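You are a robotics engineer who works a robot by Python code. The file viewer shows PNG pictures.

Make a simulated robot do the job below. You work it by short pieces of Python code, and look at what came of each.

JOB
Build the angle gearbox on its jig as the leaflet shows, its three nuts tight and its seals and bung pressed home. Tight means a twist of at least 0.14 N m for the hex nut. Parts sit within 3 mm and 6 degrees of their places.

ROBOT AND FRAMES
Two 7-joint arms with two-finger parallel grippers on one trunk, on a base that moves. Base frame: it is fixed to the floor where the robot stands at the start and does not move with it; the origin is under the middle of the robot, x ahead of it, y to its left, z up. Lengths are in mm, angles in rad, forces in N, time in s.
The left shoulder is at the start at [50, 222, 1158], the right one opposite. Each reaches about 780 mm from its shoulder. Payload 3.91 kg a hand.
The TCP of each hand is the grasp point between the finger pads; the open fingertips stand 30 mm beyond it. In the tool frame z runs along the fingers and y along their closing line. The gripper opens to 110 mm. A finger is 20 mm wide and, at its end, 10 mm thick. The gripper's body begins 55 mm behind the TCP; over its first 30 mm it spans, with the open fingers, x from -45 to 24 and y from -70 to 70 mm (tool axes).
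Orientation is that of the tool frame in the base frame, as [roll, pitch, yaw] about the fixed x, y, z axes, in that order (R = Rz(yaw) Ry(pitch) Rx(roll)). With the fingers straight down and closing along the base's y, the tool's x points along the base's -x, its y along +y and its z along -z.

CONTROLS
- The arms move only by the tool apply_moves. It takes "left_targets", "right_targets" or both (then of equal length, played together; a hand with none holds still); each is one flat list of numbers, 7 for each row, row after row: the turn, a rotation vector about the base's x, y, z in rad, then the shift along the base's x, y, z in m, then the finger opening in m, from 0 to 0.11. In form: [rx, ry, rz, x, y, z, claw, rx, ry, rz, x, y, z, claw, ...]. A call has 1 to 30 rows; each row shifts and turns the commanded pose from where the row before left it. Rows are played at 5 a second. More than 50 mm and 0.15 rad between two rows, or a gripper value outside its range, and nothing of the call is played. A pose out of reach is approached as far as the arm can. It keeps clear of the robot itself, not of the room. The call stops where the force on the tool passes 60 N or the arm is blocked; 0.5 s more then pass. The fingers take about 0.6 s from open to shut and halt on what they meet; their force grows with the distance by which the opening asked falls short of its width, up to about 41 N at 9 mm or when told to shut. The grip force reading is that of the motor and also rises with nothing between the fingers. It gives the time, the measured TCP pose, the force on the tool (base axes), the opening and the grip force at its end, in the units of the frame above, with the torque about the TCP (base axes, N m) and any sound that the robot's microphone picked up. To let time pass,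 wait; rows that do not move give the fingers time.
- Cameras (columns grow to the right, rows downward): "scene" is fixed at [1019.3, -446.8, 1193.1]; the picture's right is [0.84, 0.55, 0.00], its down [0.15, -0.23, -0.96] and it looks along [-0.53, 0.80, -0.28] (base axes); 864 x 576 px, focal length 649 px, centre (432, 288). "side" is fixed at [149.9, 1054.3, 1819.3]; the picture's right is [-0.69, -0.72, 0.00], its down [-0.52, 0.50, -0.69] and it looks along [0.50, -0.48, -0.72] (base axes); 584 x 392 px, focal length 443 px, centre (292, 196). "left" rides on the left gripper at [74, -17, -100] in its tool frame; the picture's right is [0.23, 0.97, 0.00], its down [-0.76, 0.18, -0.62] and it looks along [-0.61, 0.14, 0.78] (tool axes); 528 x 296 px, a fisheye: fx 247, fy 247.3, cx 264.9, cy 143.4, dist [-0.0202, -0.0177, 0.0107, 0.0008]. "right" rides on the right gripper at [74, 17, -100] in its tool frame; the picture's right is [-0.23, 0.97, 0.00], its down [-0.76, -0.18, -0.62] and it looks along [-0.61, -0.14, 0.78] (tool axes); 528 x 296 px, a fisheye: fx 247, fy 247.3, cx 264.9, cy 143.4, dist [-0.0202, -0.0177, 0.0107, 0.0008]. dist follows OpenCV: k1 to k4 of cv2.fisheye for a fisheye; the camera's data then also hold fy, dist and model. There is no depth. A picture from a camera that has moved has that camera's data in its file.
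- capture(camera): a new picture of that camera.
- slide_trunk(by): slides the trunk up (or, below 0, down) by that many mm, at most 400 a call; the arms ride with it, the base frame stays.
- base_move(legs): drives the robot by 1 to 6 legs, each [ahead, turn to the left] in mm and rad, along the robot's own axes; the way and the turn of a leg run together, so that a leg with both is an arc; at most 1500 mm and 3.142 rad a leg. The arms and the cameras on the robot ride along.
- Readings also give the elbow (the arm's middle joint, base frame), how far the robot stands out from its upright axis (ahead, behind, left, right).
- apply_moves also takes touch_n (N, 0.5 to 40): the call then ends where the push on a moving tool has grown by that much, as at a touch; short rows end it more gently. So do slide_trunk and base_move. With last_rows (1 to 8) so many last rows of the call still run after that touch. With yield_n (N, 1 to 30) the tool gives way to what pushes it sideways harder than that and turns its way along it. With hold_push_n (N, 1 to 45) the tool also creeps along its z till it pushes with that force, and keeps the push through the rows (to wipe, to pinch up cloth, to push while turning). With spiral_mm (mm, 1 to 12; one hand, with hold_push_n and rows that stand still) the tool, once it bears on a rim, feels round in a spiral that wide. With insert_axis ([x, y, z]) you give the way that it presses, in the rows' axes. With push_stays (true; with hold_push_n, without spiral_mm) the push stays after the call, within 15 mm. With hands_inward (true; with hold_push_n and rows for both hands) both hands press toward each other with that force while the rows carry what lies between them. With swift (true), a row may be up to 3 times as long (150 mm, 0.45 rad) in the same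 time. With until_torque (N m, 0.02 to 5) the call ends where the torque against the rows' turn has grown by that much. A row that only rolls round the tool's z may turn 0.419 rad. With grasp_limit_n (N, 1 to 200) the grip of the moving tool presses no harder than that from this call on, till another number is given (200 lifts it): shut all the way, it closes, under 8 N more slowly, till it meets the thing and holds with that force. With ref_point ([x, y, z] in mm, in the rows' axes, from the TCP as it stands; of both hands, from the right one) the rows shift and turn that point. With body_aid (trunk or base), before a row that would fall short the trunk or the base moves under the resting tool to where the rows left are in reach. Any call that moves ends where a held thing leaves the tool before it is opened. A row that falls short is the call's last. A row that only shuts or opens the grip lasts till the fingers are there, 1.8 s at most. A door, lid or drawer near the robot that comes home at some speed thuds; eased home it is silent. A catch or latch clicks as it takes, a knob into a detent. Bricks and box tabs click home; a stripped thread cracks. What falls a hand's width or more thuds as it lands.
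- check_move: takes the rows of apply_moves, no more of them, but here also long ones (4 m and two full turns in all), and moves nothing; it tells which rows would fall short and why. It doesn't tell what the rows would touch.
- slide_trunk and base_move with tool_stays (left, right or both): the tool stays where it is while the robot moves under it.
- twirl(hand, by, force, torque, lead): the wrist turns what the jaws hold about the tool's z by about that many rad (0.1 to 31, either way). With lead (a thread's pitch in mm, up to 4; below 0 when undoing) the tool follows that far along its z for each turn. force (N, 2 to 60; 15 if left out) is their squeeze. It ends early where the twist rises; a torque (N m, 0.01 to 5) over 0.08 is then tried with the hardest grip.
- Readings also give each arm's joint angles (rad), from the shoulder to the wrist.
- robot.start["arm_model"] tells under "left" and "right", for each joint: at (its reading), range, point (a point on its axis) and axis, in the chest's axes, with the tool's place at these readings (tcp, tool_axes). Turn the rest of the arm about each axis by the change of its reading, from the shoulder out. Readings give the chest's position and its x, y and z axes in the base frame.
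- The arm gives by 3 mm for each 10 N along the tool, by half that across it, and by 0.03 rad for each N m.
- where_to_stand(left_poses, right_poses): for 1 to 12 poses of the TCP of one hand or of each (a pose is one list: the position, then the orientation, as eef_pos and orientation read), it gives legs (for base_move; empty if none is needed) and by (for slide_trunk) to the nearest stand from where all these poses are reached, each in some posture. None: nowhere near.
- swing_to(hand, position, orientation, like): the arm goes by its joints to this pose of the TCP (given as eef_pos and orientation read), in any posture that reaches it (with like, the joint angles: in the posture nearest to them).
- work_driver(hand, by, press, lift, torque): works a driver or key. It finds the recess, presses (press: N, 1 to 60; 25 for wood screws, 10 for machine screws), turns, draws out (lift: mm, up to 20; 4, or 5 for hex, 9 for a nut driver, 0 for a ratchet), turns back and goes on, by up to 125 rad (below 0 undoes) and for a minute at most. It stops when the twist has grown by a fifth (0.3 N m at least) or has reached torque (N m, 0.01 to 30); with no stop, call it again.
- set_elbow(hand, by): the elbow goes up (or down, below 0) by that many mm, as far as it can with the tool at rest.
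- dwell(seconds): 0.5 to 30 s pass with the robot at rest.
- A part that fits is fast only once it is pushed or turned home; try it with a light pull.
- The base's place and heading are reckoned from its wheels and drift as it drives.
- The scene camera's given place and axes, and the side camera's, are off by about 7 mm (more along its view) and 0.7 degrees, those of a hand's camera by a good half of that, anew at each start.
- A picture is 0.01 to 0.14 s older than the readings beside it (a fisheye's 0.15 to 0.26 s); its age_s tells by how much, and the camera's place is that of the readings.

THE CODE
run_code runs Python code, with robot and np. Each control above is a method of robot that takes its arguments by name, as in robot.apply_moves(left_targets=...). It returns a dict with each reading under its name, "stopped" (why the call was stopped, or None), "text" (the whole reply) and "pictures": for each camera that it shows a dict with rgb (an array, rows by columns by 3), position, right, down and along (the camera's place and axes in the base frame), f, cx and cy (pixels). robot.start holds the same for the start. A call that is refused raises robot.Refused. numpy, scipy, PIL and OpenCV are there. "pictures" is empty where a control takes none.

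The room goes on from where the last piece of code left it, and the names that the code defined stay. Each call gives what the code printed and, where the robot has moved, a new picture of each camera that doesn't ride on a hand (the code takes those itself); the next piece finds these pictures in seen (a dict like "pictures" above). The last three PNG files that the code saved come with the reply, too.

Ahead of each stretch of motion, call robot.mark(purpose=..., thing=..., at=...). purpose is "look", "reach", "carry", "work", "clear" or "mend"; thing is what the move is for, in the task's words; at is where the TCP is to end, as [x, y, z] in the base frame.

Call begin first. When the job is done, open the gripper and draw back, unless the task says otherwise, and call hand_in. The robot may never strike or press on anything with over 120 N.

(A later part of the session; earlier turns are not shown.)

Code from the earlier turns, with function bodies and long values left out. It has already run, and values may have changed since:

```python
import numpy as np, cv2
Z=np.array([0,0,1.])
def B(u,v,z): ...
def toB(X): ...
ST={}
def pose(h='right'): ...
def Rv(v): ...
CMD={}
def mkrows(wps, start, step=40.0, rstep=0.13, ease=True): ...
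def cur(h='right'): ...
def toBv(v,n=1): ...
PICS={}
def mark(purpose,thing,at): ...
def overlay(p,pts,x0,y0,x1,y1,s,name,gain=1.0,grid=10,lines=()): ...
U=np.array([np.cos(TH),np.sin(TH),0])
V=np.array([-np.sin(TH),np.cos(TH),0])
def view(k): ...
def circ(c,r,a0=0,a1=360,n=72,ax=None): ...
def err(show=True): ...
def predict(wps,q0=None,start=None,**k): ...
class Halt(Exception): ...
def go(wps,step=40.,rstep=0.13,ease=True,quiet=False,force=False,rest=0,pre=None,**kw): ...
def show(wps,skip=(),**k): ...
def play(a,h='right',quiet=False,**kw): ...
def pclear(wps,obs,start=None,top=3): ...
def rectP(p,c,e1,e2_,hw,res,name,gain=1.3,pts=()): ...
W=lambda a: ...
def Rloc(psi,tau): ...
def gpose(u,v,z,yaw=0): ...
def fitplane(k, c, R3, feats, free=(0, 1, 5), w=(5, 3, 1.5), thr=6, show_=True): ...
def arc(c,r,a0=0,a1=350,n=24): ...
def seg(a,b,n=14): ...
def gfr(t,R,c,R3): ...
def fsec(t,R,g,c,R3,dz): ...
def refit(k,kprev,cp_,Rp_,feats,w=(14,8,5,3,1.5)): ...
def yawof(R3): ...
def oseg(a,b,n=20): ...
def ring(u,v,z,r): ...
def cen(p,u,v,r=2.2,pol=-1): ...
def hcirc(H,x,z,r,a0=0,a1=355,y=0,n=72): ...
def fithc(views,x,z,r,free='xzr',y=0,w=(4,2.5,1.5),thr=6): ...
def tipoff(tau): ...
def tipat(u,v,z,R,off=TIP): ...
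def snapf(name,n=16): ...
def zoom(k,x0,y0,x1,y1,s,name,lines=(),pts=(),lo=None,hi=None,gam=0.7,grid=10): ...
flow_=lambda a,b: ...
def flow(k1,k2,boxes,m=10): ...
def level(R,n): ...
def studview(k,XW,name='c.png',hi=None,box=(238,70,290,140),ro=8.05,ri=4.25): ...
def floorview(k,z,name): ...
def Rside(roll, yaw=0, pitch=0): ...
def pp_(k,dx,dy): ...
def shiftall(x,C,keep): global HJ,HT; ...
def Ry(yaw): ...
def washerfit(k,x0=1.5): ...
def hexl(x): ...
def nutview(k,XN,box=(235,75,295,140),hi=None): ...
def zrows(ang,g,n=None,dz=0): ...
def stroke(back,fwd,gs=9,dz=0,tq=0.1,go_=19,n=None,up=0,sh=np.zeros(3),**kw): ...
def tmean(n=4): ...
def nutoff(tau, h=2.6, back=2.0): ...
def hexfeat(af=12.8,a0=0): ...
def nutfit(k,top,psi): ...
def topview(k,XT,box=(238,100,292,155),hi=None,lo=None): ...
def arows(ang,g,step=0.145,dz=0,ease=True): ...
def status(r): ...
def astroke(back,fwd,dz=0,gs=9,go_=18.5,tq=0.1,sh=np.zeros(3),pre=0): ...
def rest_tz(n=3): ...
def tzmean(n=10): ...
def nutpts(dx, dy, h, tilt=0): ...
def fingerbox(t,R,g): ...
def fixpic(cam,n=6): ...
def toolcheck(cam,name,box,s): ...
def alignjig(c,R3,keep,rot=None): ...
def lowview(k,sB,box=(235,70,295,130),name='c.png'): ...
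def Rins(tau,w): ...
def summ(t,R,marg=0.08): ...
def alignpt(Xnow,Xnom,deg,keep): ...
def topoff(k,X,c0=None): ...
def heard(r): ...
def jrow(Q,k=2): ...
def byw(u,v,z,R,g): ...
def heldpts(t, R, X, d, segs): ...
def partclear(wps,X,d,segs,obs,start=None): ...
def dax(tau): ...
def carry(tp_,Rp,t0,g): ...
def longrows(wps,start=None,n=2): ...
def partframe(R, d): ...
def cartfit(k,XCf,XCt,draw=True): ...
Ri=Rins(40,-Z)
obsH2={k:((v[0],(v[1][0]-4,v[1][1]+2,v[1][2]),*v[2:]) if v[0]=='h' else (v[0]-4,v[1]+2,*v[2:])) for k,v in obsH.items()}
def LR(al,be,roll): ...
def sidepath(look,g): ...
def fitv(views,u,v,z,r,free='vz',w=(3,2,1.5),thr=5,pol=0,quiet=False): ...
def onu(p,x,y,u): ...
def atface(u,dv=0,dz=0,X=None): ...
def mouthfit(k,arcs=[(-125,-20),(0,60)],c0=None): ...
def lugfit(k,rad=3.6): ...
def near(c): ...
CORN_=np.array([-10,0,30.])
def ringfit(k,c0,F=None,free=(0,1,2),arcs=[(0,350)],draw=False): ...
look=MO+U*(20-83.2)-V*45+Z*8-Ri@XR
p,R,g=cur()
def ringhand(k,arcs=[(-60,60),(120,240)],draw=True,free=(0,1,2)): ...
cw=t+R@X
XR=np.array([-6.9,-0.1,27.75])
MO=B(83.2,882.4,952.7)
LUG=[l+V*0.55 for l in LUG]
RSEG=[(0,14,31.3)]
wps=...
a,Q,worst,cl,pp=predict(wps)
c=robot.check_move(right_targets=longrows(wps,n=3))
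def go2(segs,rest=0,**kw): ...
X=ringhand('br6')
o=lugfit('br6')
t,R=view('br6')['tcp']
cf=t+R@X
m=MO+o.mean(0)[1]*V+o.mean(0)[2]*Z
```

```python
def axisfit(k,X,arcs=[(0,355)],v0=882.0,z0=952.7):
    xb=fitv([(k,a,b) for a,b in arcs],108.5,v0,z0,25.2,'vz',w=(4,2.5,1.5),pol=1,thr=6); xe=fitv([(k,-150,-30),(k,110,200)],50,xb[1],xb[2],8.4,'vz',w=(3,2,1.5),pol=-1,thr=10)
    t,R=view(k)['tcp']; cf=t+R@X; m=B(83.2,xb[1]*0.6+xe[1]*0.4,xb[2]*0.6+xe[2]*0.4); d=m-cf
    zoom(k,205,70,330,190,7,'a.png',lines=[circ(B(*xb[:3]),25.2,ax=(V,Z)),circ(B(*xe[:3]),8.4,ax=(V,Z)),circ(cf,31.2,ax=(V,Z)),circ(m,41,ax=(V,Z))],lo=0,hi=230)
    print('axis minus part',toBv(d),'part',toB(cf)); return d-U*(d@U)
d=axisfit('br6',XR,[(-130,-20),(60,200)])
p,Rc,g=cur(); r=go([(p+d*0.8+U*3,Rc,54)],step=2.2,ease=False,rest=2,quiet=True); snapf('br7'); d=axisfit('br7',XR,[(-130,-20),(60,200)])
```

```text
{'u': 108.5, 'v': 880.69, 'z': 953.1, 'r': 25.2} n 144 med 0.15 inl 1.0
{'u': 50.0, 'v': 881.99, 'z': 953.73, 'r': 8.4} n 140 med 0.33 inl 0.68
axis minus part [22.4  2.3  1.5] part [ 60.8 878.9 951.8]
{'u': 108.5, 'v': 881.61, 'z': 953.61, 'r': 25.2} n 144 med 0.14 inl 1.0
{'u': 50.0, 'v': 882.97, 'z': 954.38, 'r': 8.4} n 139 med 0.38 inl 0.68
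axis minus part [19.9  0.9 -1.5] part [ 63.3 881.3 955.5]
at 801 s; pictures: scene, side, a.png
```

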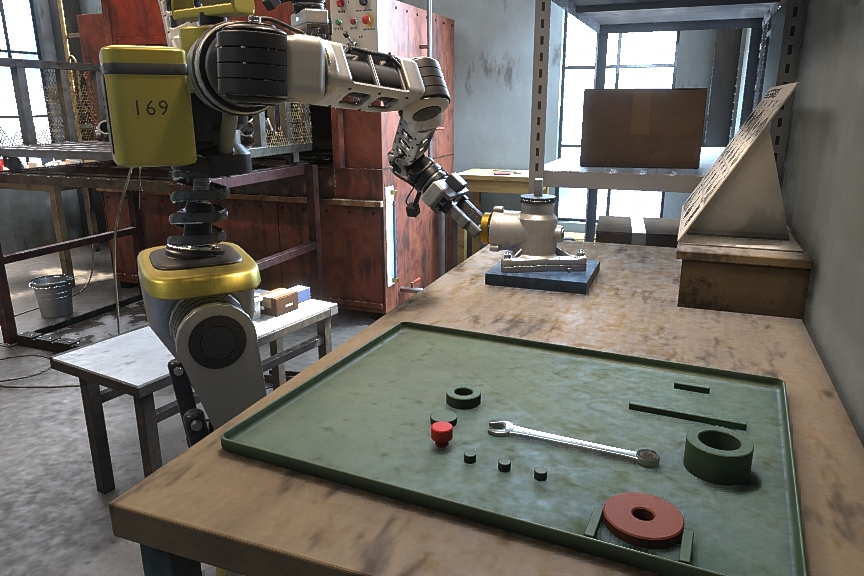

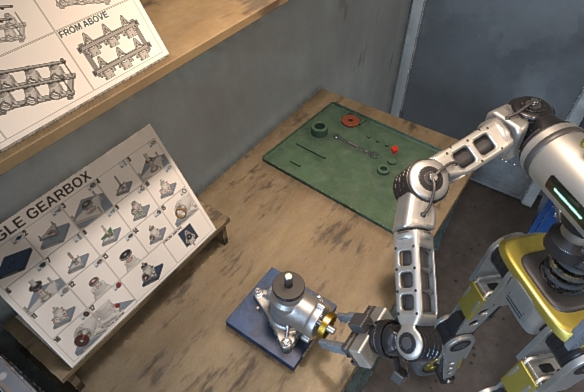

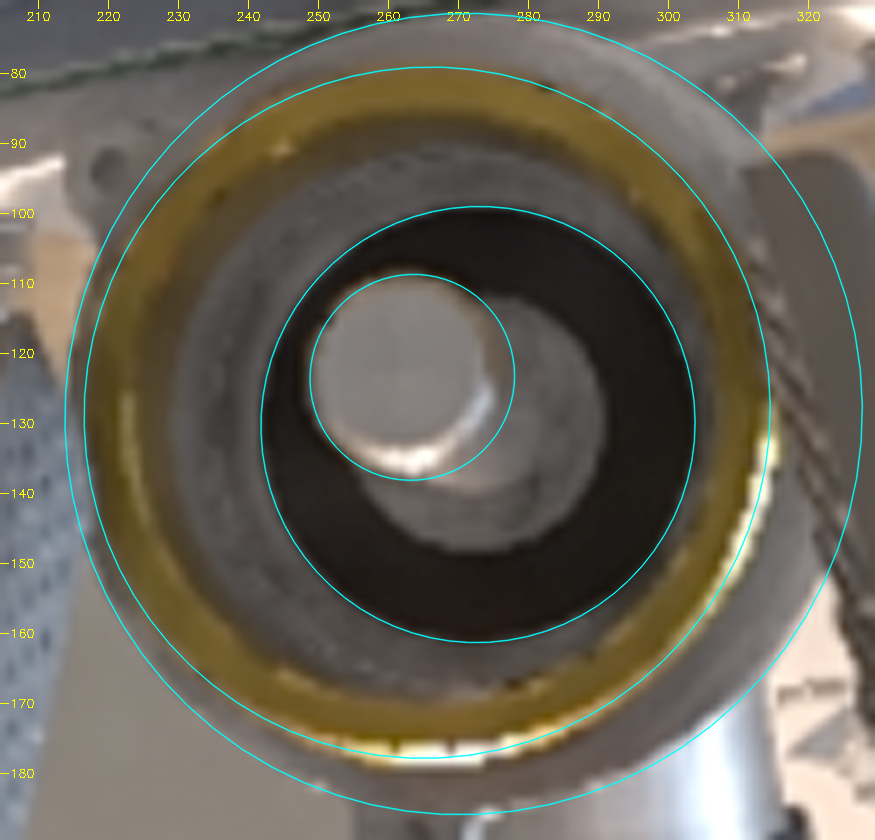

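```python
def axisfit(k,X,arcs=[(0,355)],v0=882.0,z0=952.7):
    xb=fitv([(k,a,b) for a,b in arcs],108.5,v0,z0,25.2,'vz',w=(4,2.5,1.5),pol=1,thr=6,quiet=True)
    t,R=view(k)['tcp']; cf=t+R@X; m=B(83.2,xb[1]+0.3,xb[2]+0.1); d=m-cf
    zoom(k,205,70,330,190,7,'a.png',lines=[circ(B(*xb[:3]),25.2,ax=(V,Z)),circ(cf,31.2,ax=(V,Z)),circ(m,41,ax=(V,Z))],lo=0,hi=230)
    print('axis minus part',toBv(d),'part',toB(cf),'F',toBv(ST['right_wrist_force'])); return d-U*(d@U)
p,Rc,g=cur(); r=go([(p+V*0.4-Z*0.9+U*2,Rc,54)],step=1.3,ease=False,rest=2,quiet=True); snapf('br8',10); d=axisfit('br8',XR,[(-130,-20),(60,200)])
```

```text
axis minus part [18.2 -0.2 -1.2] part [ 65.  882.6 952.3] F [-0.2 -0.1 -0.7]
at 802 s; pictures: scene, side, a.png
```

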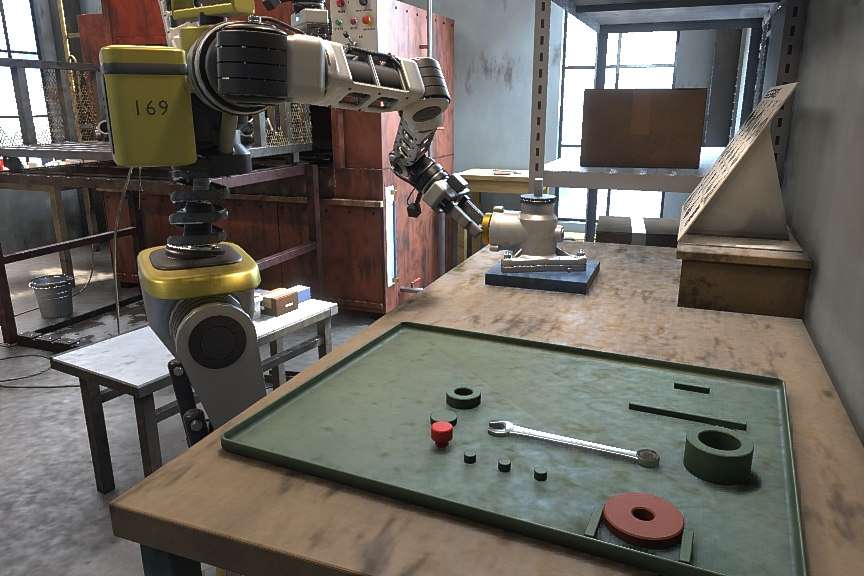

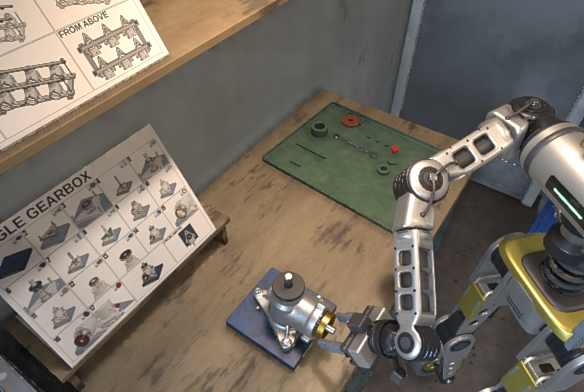

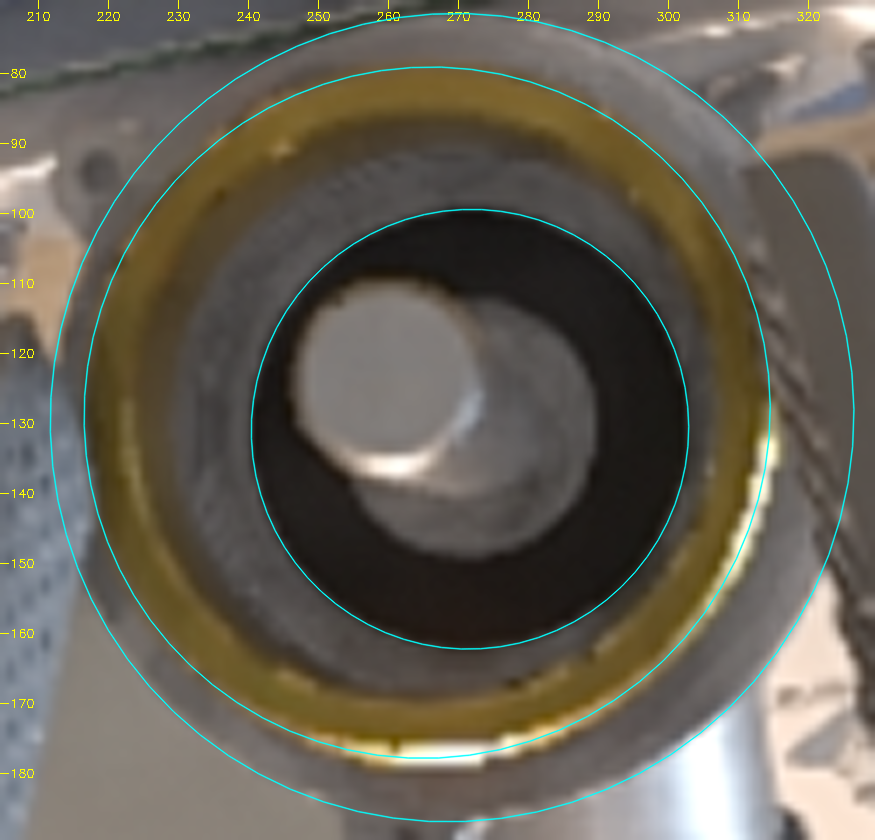

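```python
p,Rc,g=cur(); r=go([(p-Z*1.0+U*2,Rc,54)],step=1.3,ease=False,rest=1,quiet=True); snapf('br9',10); d=axisfit('br9',XR,[(-130,-20),(60,200)])
if np.linalg.norm(d)<0.8:
    p,Rc,g=cur(); r=go([(p+d*0.5+U*1.5,Rc,54),(p+d*0.5+U*16,Rc,54)],step=1.5,ease=False,touch_n=3); snapf('br10',10); d=axisfit('br10',XR,[(-130,-20),(60,200)]); print(heard(r),toB(pose()[0]+pose()[1]@XR))
    overlay(fixpic('D0'),[],300,295,360,350,15,'c.png',grid=10); overlay(fixpic('S0'),[],455,195,525,265,13,'b.png',grid=10)
```

```text
axis minus part [15.8  0.1 -0.2] part [ 67.4 883.4 954.1] F [ 0.6 -0.5 -0.2]
t 805.2 tcp [ 55. 883. 965.] F [ 0.6  0.6 -0.8] T [ 0.05  0.   -0.02] gap 61.0 gf 32.3 q [ 1.51 -0.25 -2.1   1.05 -2.06  1.62 -0.87] stopped in row 11 (right hand): the force on the tool changed by as much as was asked; the commanded pose now lies on the row's line, as far along as the tool got
axis minus part [ 4.3 -0.9 -0.7] part [ 78.9 883.3 953. ] F [ 0.6  0.6 -0.8]
[] [ 80.6 882.8 952.3]
at 805 s; pictures: scene, side, a.png, c.png, b.png
```

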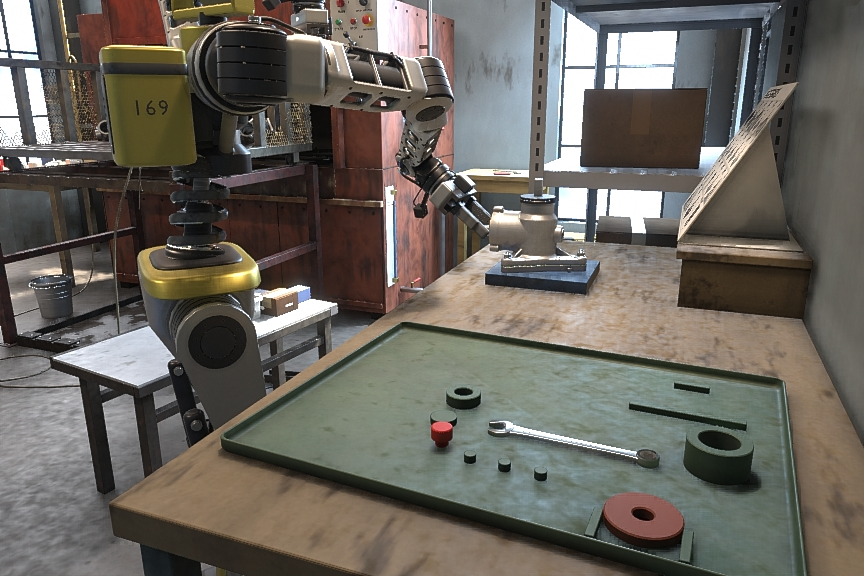

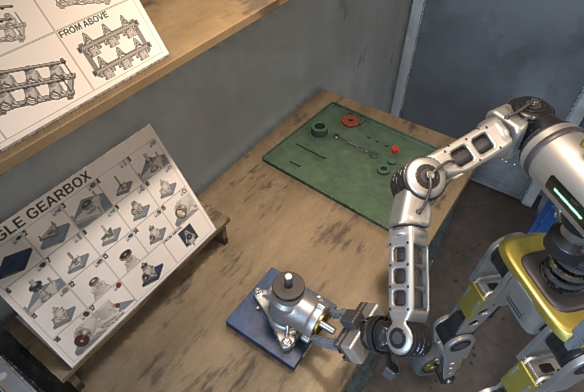

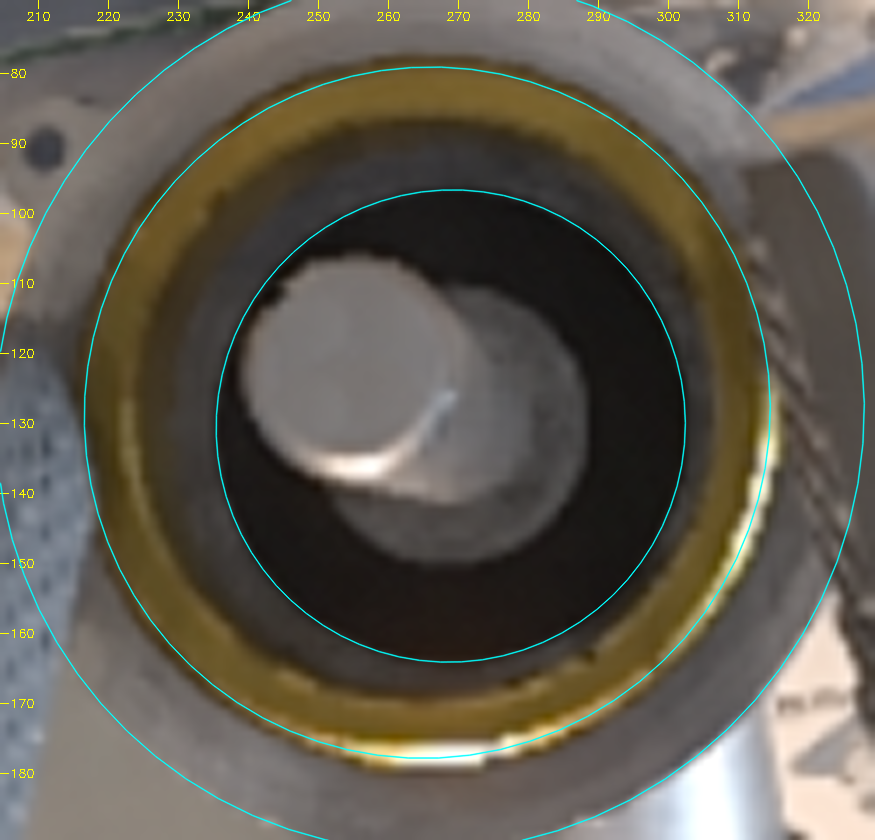

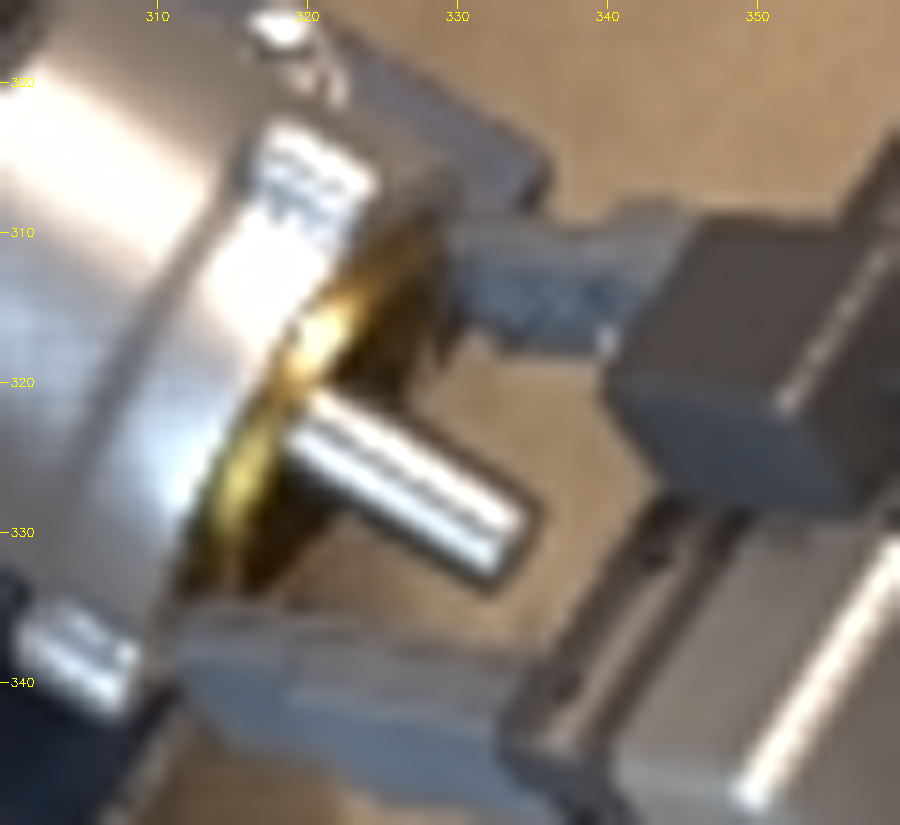

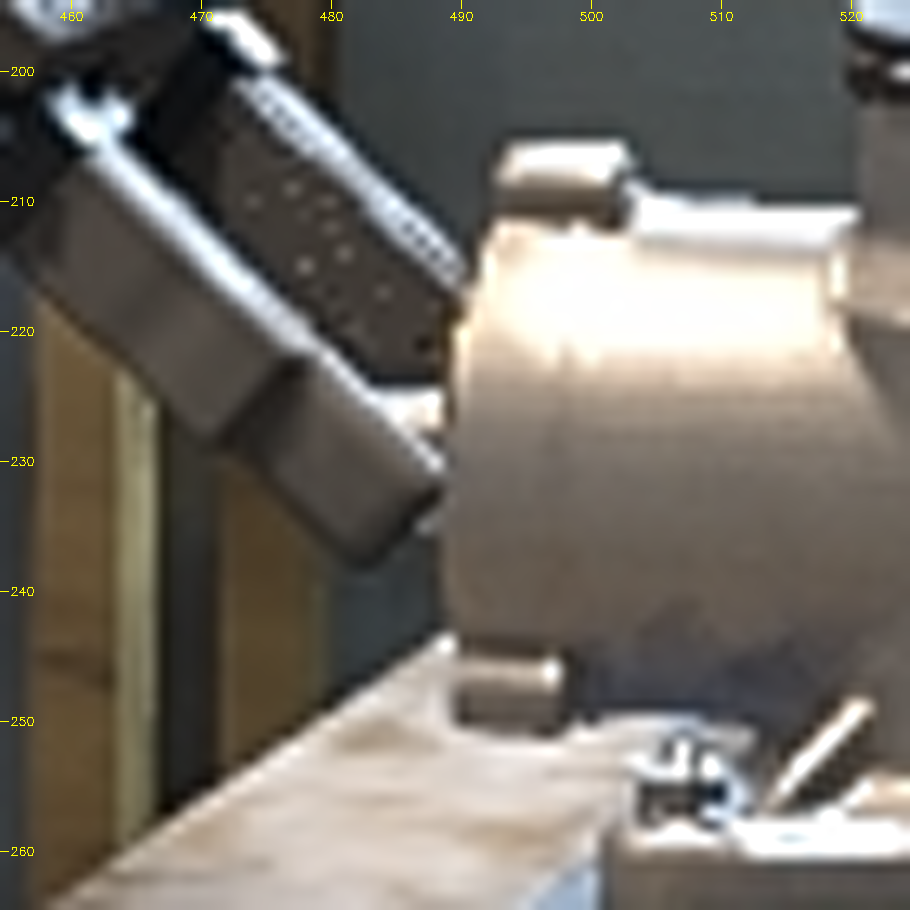

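```python
mark('work','brass ring',pose()[0]+U*12)
r=play([[0,0,0,0,0,0,0.066],[0,0,0,*((-U*3.5-V*0.3)/1000),0.066],[0,0,0,*((-U*3.5-V*0.3)/1000),0.066],[0,0,0,0,0,0,0.066]]); snapf('br11',10); t,R=view('br11')['tcp']
co=t+R@CORN_; print('corner',toB(co),toB(pose()[0]+pose()[1]@CORN_))
c,F2,L=ringfit('br11',B(79.5,882.4,952.3),partframe(R,dax(40)),arcs=[(-60,60),(120,240)]); print('ring face',toB(c)); d=axisfit('br11',CORN_,[(-130,-20),(60,200)])
overlay(fixpic('D0'),[],300,295,360,350,15,'c.png',grid=10)
```

```text
t 806.1 tcp [ 48.4 881.9 966.8] F [0.  0.3 0.8] T [ 0.03  0.01 -0.03] gap 66.1 gf 0.0 q [ 1.51 -0.26 -2.1   1.06 -2.06  1.63 -0.86] 
corner [ 76.6 882.3 955.3] [ 77.7 881.8 955. ]
plane br11 [-0.21 -0.61  2.09] [0. 0. 0.] 54 0.46 0.69
ring face [ 77.4 881.8 952.1]
axis minus part [ 6.6 -1.4 -2.3] part [ 76.6 882.3 955.3] F [0.  0.3 0.8]
at 806 s; pictures: scene, side, a.png, c.png
```

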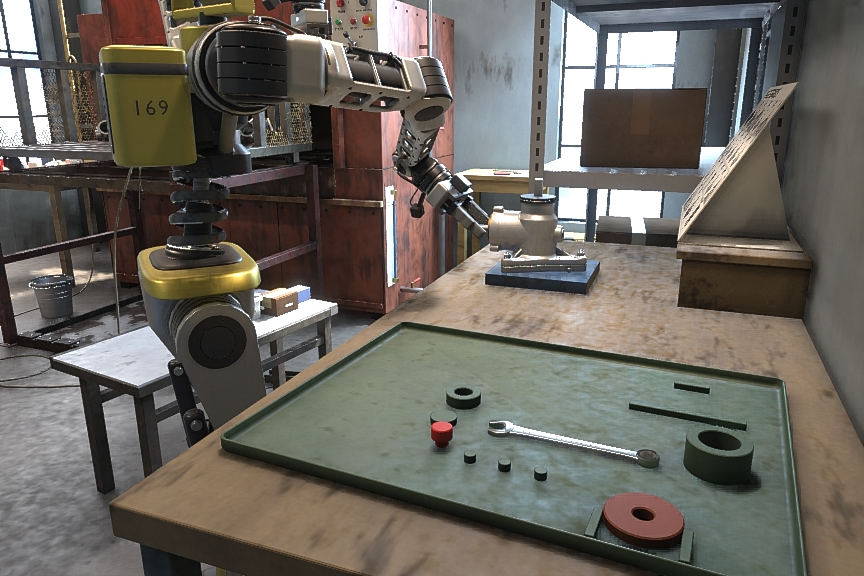

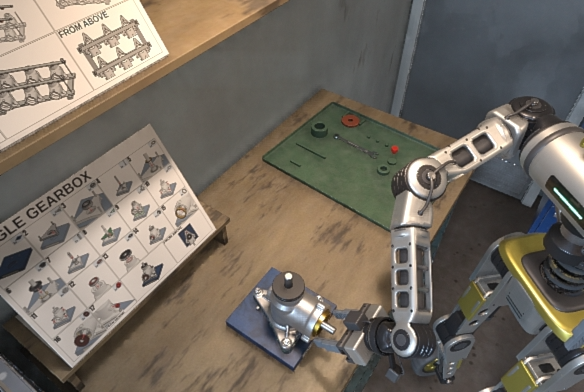

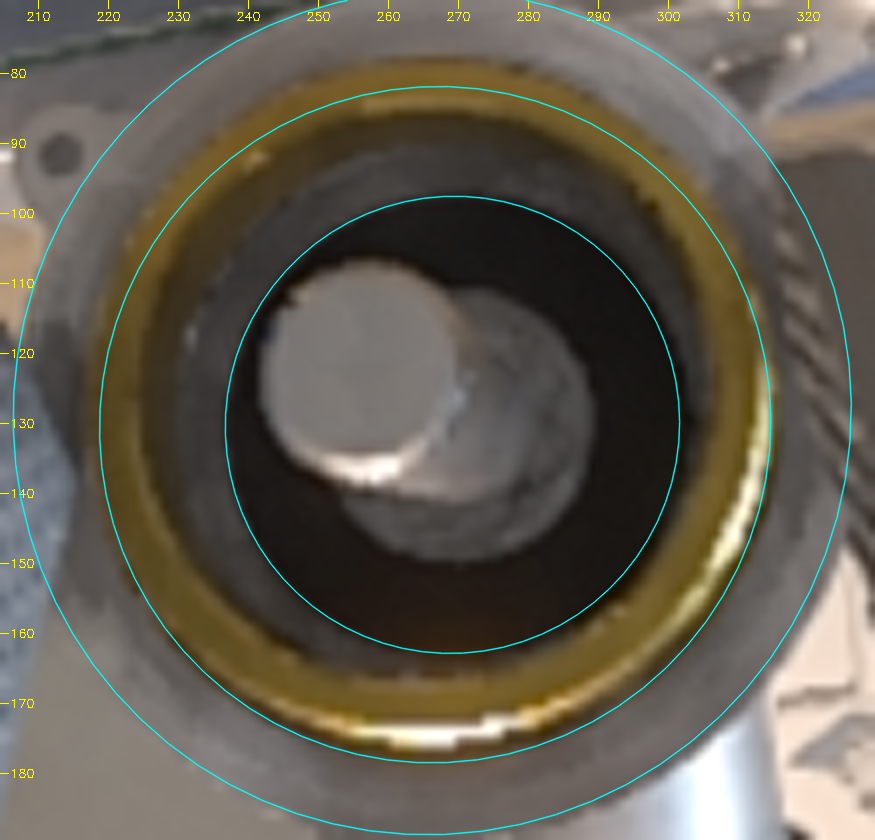

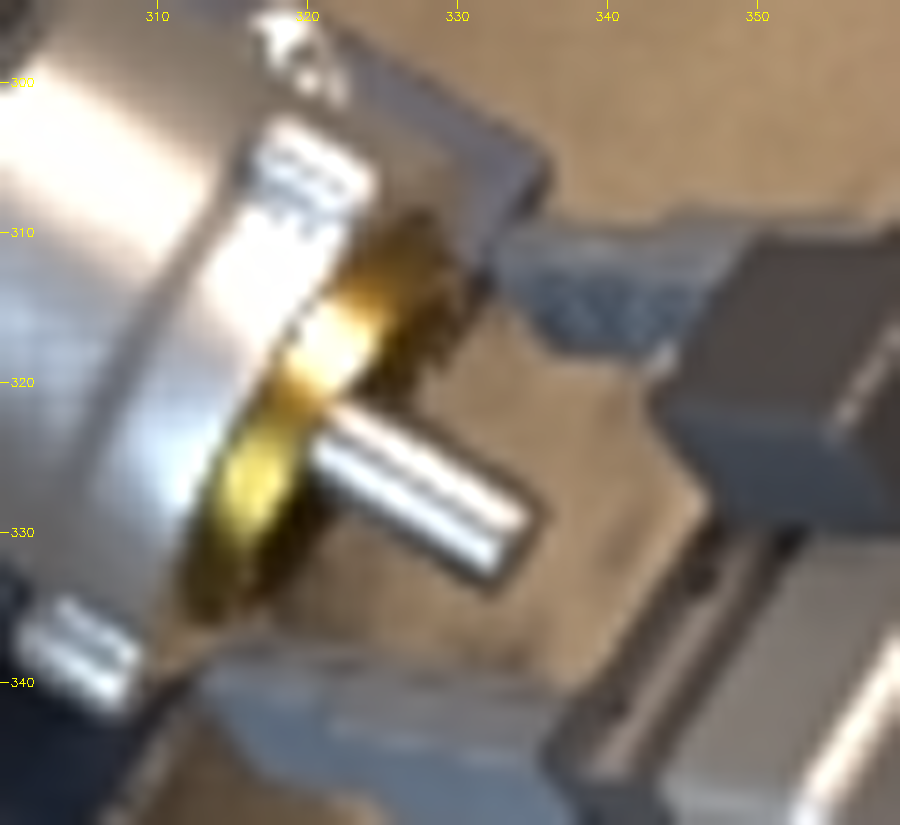

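```python
snapf('br12',12); t,R=view('br12')['tcp']; flow('br11','br12',[(250,165,285,182),(250,74,285,92)])
F=partframe(R,dax(40)); c,F2,L=ringfit('br12',B(77.5,881.8,952.1),F,free=(0,1,2,4),arcs=[(0,350)]); print(toB(c),toBv(F2[:,2],3))
PICS['d_806']=dict(rgb=fixpic('D0',16)['rgb']); Dn=view('d_806')
def vring(u,v,z,r,tilt=0): return circ(B(u,v,z),r,ax=(V,Rv(-V*np.radians(tilt))@Z))
zoom('br12',205,70,330,190,7,'a.png',lines=L,lo=0,hi=230)
overlay(Dn,[],300,298,345,345,19,'b.png',grid=10,lines=[vring(83.2,882,952.7,41),vring(77.5,882,952.3,31.2,5)])
overlay(fixpic('S0',16),[],470,200,505,255,16,'c.png',grid=10,lines=[vring(83.2,882,952.7,41)[18:55],vring(77.5,882,952.3,31.2,5)[18:55]])
```

```text
[(-0.0, -0.01, 1.0), (0.01, -0.01, 1.0)]
plane br12 [-0.17  0.62  1.85] [ 0.   -2.81  0.  ] 67 0.32 0.73
[ 75.6 882.4 951.9] [-0.999  0.001 -0.042]
at 806 s; pictures: a.png, b.png, c.png
```

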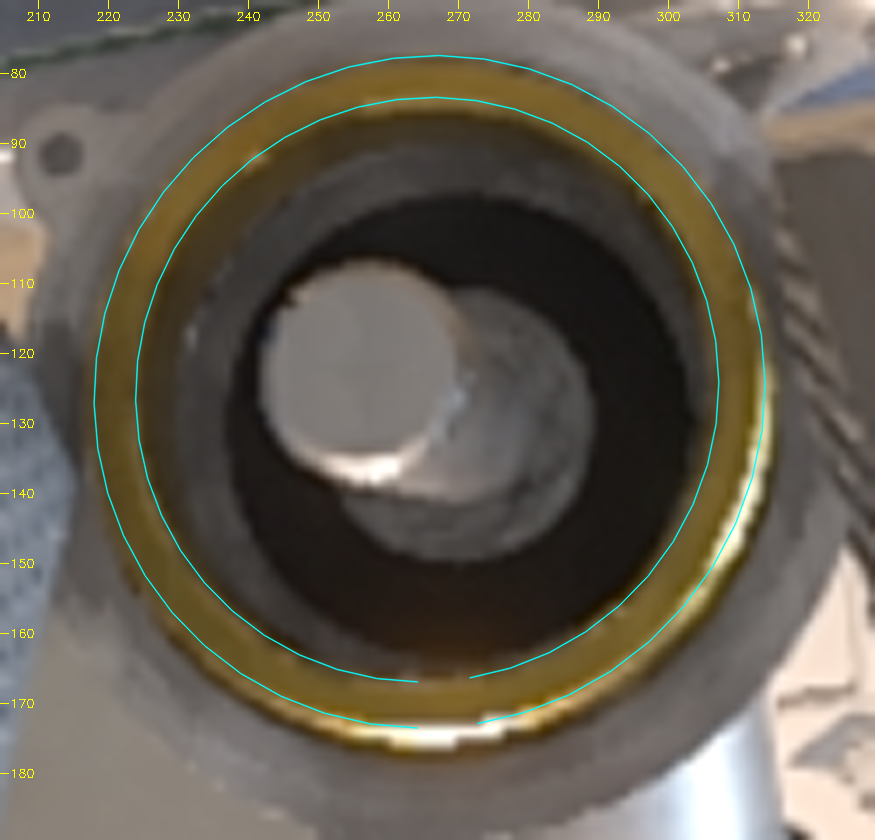

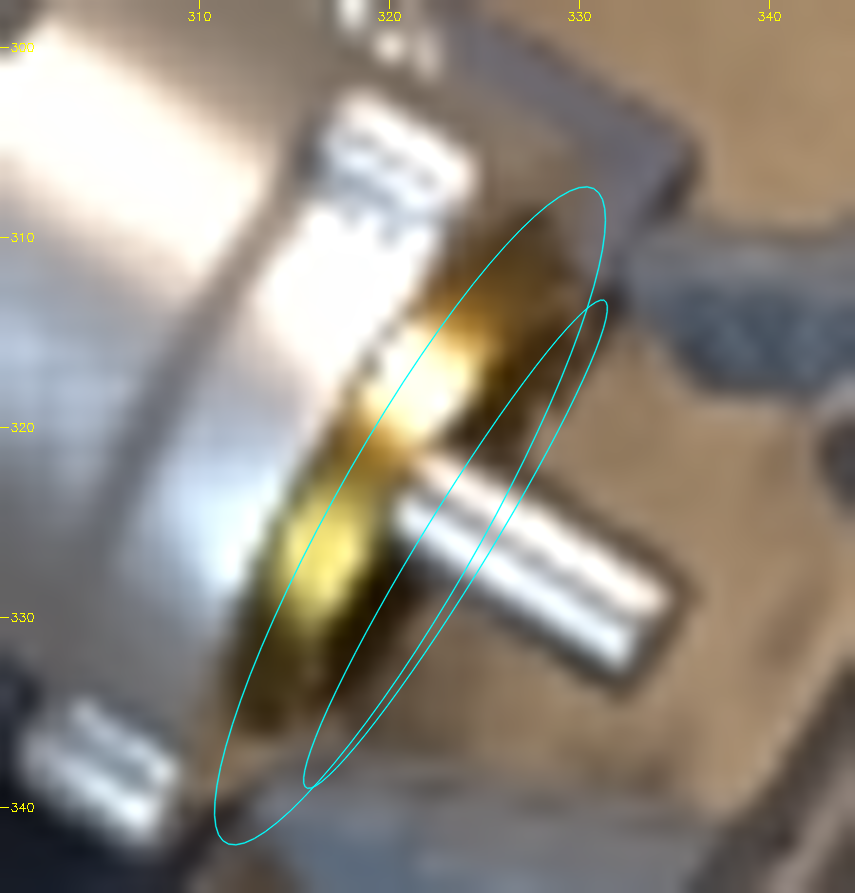

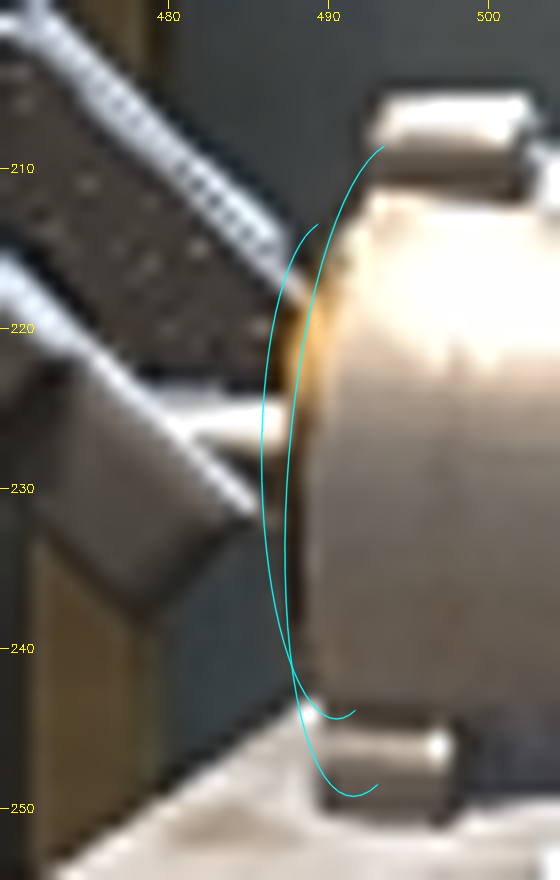

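```python
p,Rc,g=cur(); Pc=p-V*1.0-Z*2.3-U*77   # TCP for a corner on the axis at u=0
def cor(u,dz,g): return (Pc+U*u+Z*dz,Rc,g)
r=play([[0,0,0,*((-U*4.5-V*0.5)/1000),0.066],[0,0,0,*((-V*0.5+Z*3.5)/1000),0.052],[0,0,0,*((Z*3.5)/1000),0.036],[0,0,0,0,0,0,0.036]],quiet=True)
r=go([cor(84.5,9,36)],step=1.5,ease=False,touch_n=4); snapf('br13',10); t,R=view('br13')['tcp']; print(toB(t+R@CORN_),toB(pose()[0]+pose()[1]@CORN_),heard(r))
d=axisfit('br13',CORN_,[(-130,-60),(60,120)]); overlay(fixpic('D0'),[],300,295,360,350,15,'c.png',grid=10)
```

```text
t 809.2 tcp [ 56.  883.  972.9] F [0.  0.1 0. ] T [ 0.01 -0.    0.  ] gap 35.4 gf 0.0 q [ 1.53 -0.24 -2.09  1.07 -2.06  1.63 -0.87] 
[ 82.9 883.  962.3] [ 85.3 883.  961.1] []
axis minus part [ 0.3  1.3 -7.7] part [ 82.9 883.  962.3] F [0.  0.1 0. ]
at 809 s; pictures: scene, side, a.png, c.png
```

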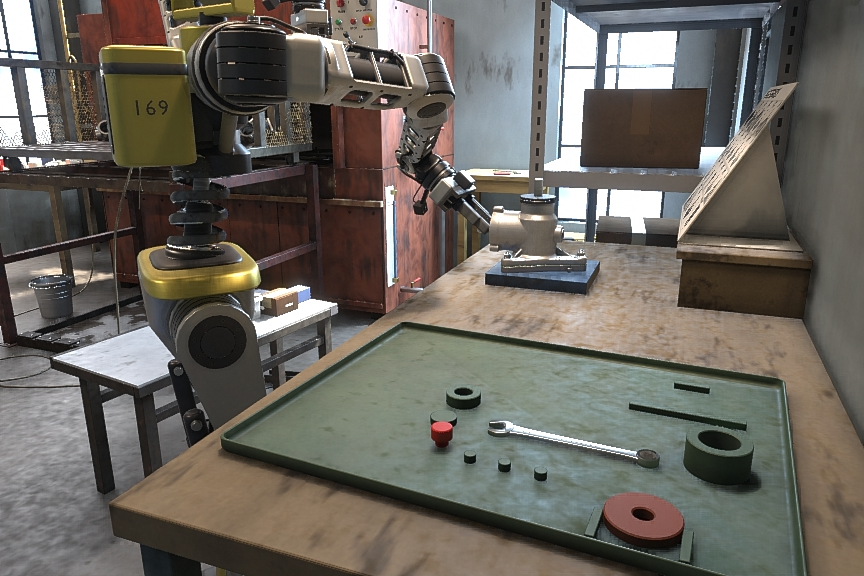

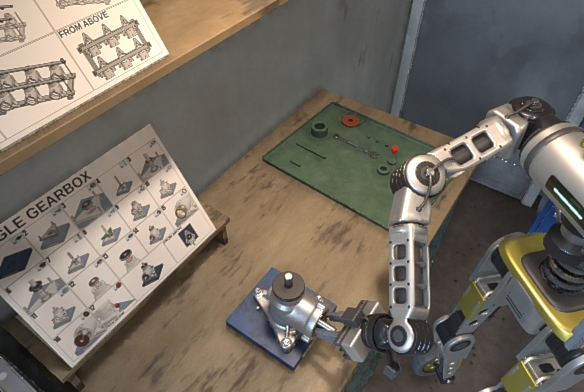

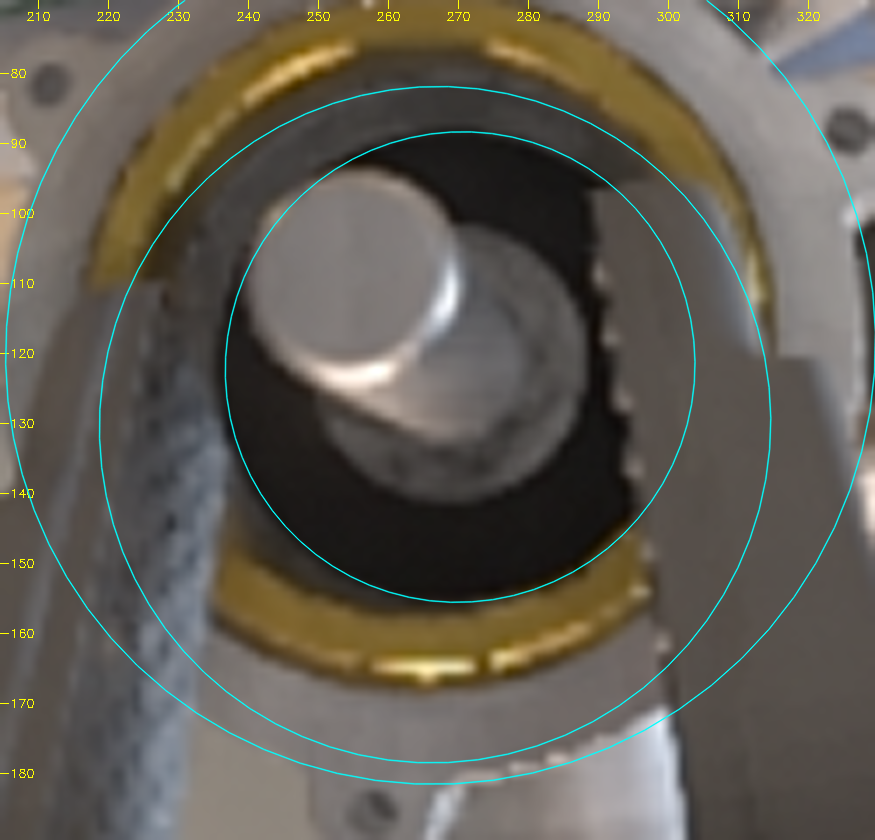

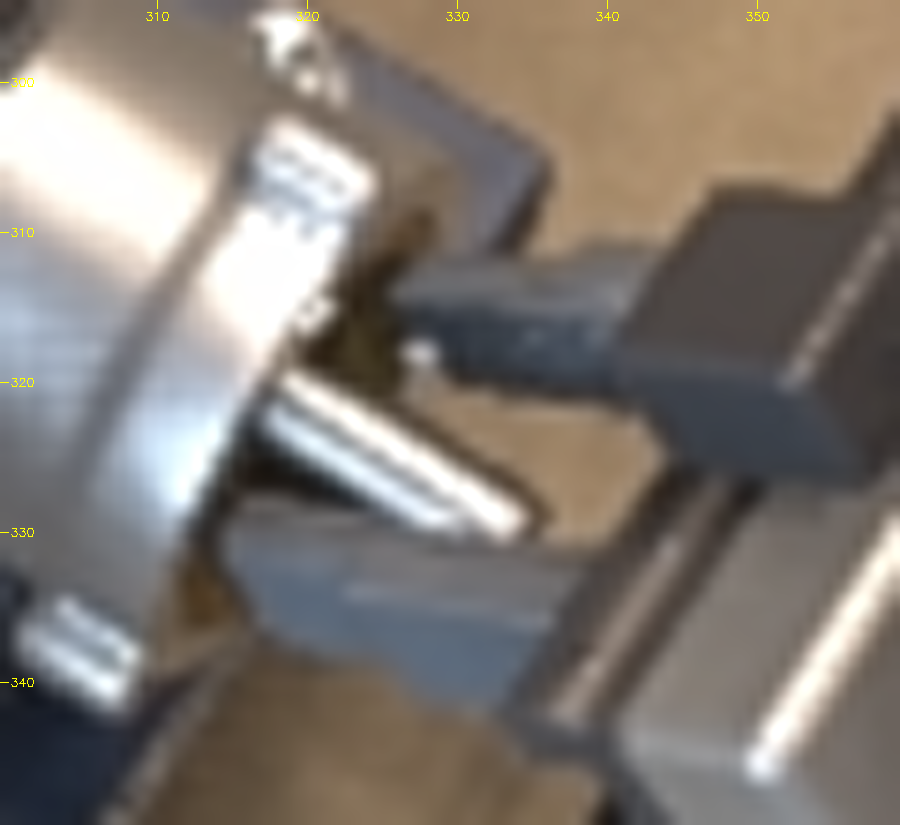

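```python
p,Rc,g=cur()
r=go([(p+V*0.8-Z*5.8+U*1.0,Rc,38)],step=2,ease=False,rest=1,quiet=True); snapf('br14',8); d=axisfit('br14',CORN_,[(-130,-60),(60,120)])
dd=d+Z*1.5; p,Rc,g=cur()
if np.linalg.norm(dd)<2.5 and np.linalg.norm(ST['right_wrist_force'])<4:
    r=go([(p+dd*0.7+U*2,Rc,38),(p+dd*0.7+U*14,Rc,38)],step=1.5,ease=False,touch_n=6); snapf('br15',10); t,R=view('br15')['tcp']; print(toB(t+R@CORN_),toB(pose()[0]+pose()[1]@CORN_),heard(r))
    d=axisfit('br15',CORN_,[(-130,-60),(60,120)])
```

```text
axis minus part [-1.7  0.4 -1.6] part [ 84.9 882.8 953.3] F [-0.  -0.2  0.6]
t 812.9 tcp [ 67.8 882.1 965.7] F [-4.4 -0.2  0.5] T [-0.01  0.07 -0.13] gap 37.7 gf 0.0 q [ 1.52 -0.22 -2.11  1.06 -2.06  1.6  -0.88] 
[ 95.1 881.7 954.5] [ 97.  882.  953.7] []
axis minus part [-11.9   0.5  -2.1] part [ 95.1 881.7 954.5] F [-4.4 -0.2  0.5]
at 813 s; pictures: scene, side, a.png
```

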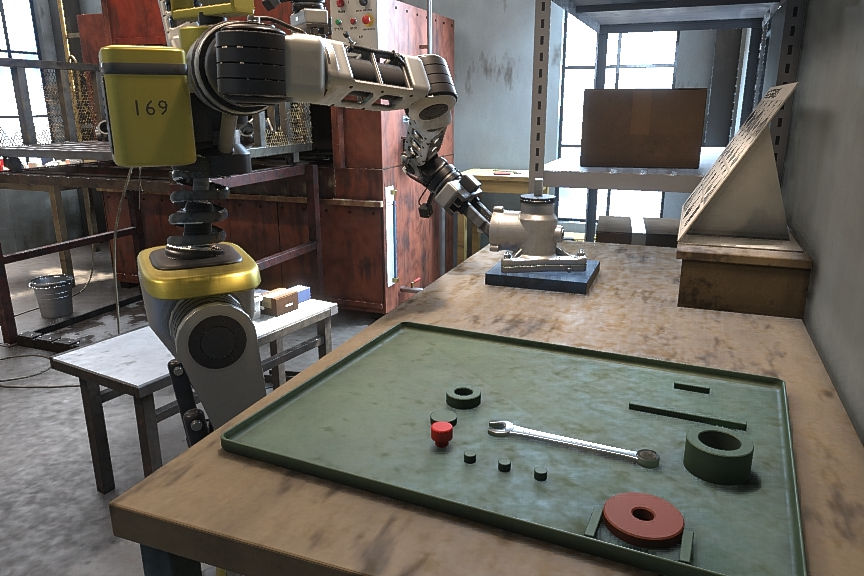

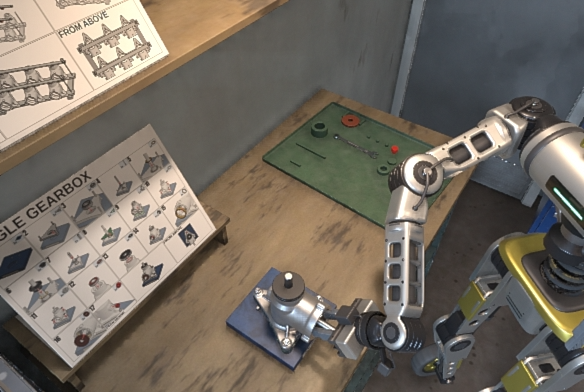

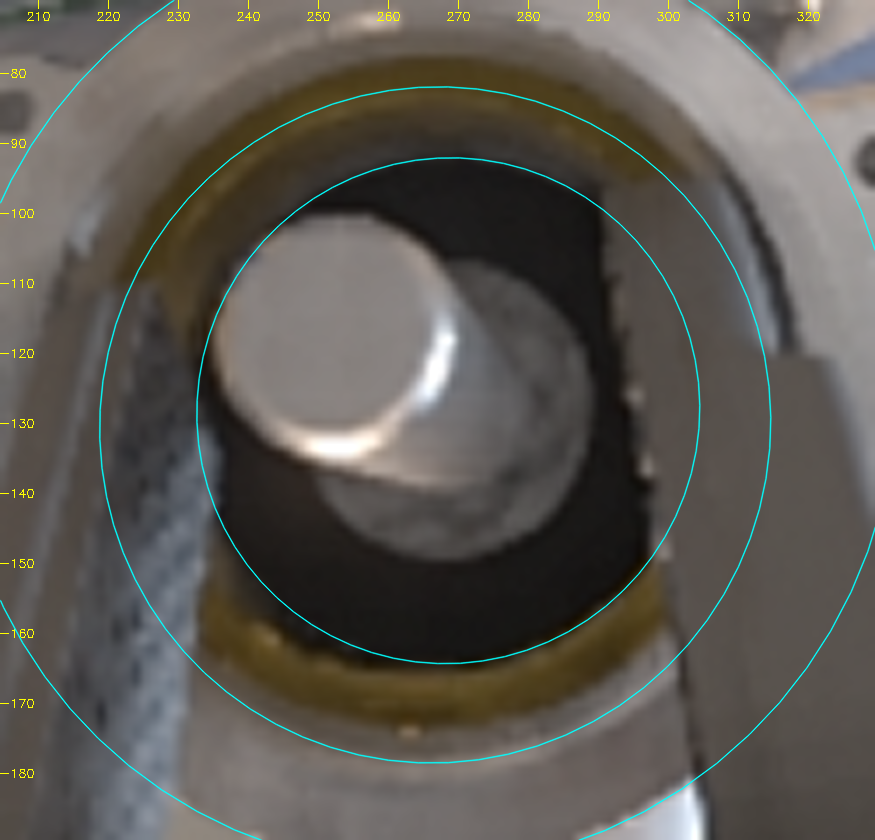

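```python
r=play([[0,0,0,*(U*0.001),0.038]]*2+[[0,0,0,0,0,0,0.038]]*2); print(heard(r)); snapf('br16',8); flow('br15','br16',[(245,160,290,176),(245,74,290,92),(240,102,270,135)])
if np.array(ST['right_wrist_force'])@U<-6:
    mark('clear','brass ring',pose()[0]-U*36)
    p,Rc,g=cur(); r=go([(p-U*22,Rc,38),(p-U*40+Z*4,Rc,56)],step=14,rest=2); snapf('br17',16); t,R=view('br17')['tcp']
    xb=fitv([('br17',0,355)],108.5,882,952.7,25.2,'vz',w=(4,2.5,1.5),pol=1)
    F=partframe(R,dax(40)); c,F2,L=ringfit('br17',B(95,xb[1],xb[2]-0.5),F,free=(0,1,2),arcs=[(0,350)]); print('ring face',toB(c))
    zoom('br17',205,70,340,195,7,'a.png',lines=L,lo=0,hi=200); zoom('br17',205,70,340,195,7,'b.png',lo=0,hi=200)
```

```text
t 813.8 tcp [ 68.  882.2 965.8] F [-8.7 -3.   0.3] T [ 0.02  0.08 -0.17] gap 37.7 gf 0.1 q [ 1.52 -0.22 -2.1   1.06 -2.06  1.6  -0.89] 
[]
[(-0.01, -0.02, 0.99), (-0.25, -0.03, 0.99), (-0.59, -0.19, 0.97)]
t 814.9 tcp [ 31.9 882.2 970.7] F [ 0.6 -0.5  0.2] T [ 0.    0.03 -0.01] gap 55.3 gf 0.1 q [ 1.52 -0.28 -2.09  1.08 -2.05  1.66 -0.84] 
{'u': 108.5, 'v': 881.86, 'z': 952.5, 'r': 25.2} n 60 med 0.24 inl 0.85
plane br17 [-0.64 -0.65 -0.92] [0. 0. 0.] 69 0.51 0.54
ring face [ 95.9 881.2 951.4]
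at 815 s; pictures: scene, side, a.png, b.png
```

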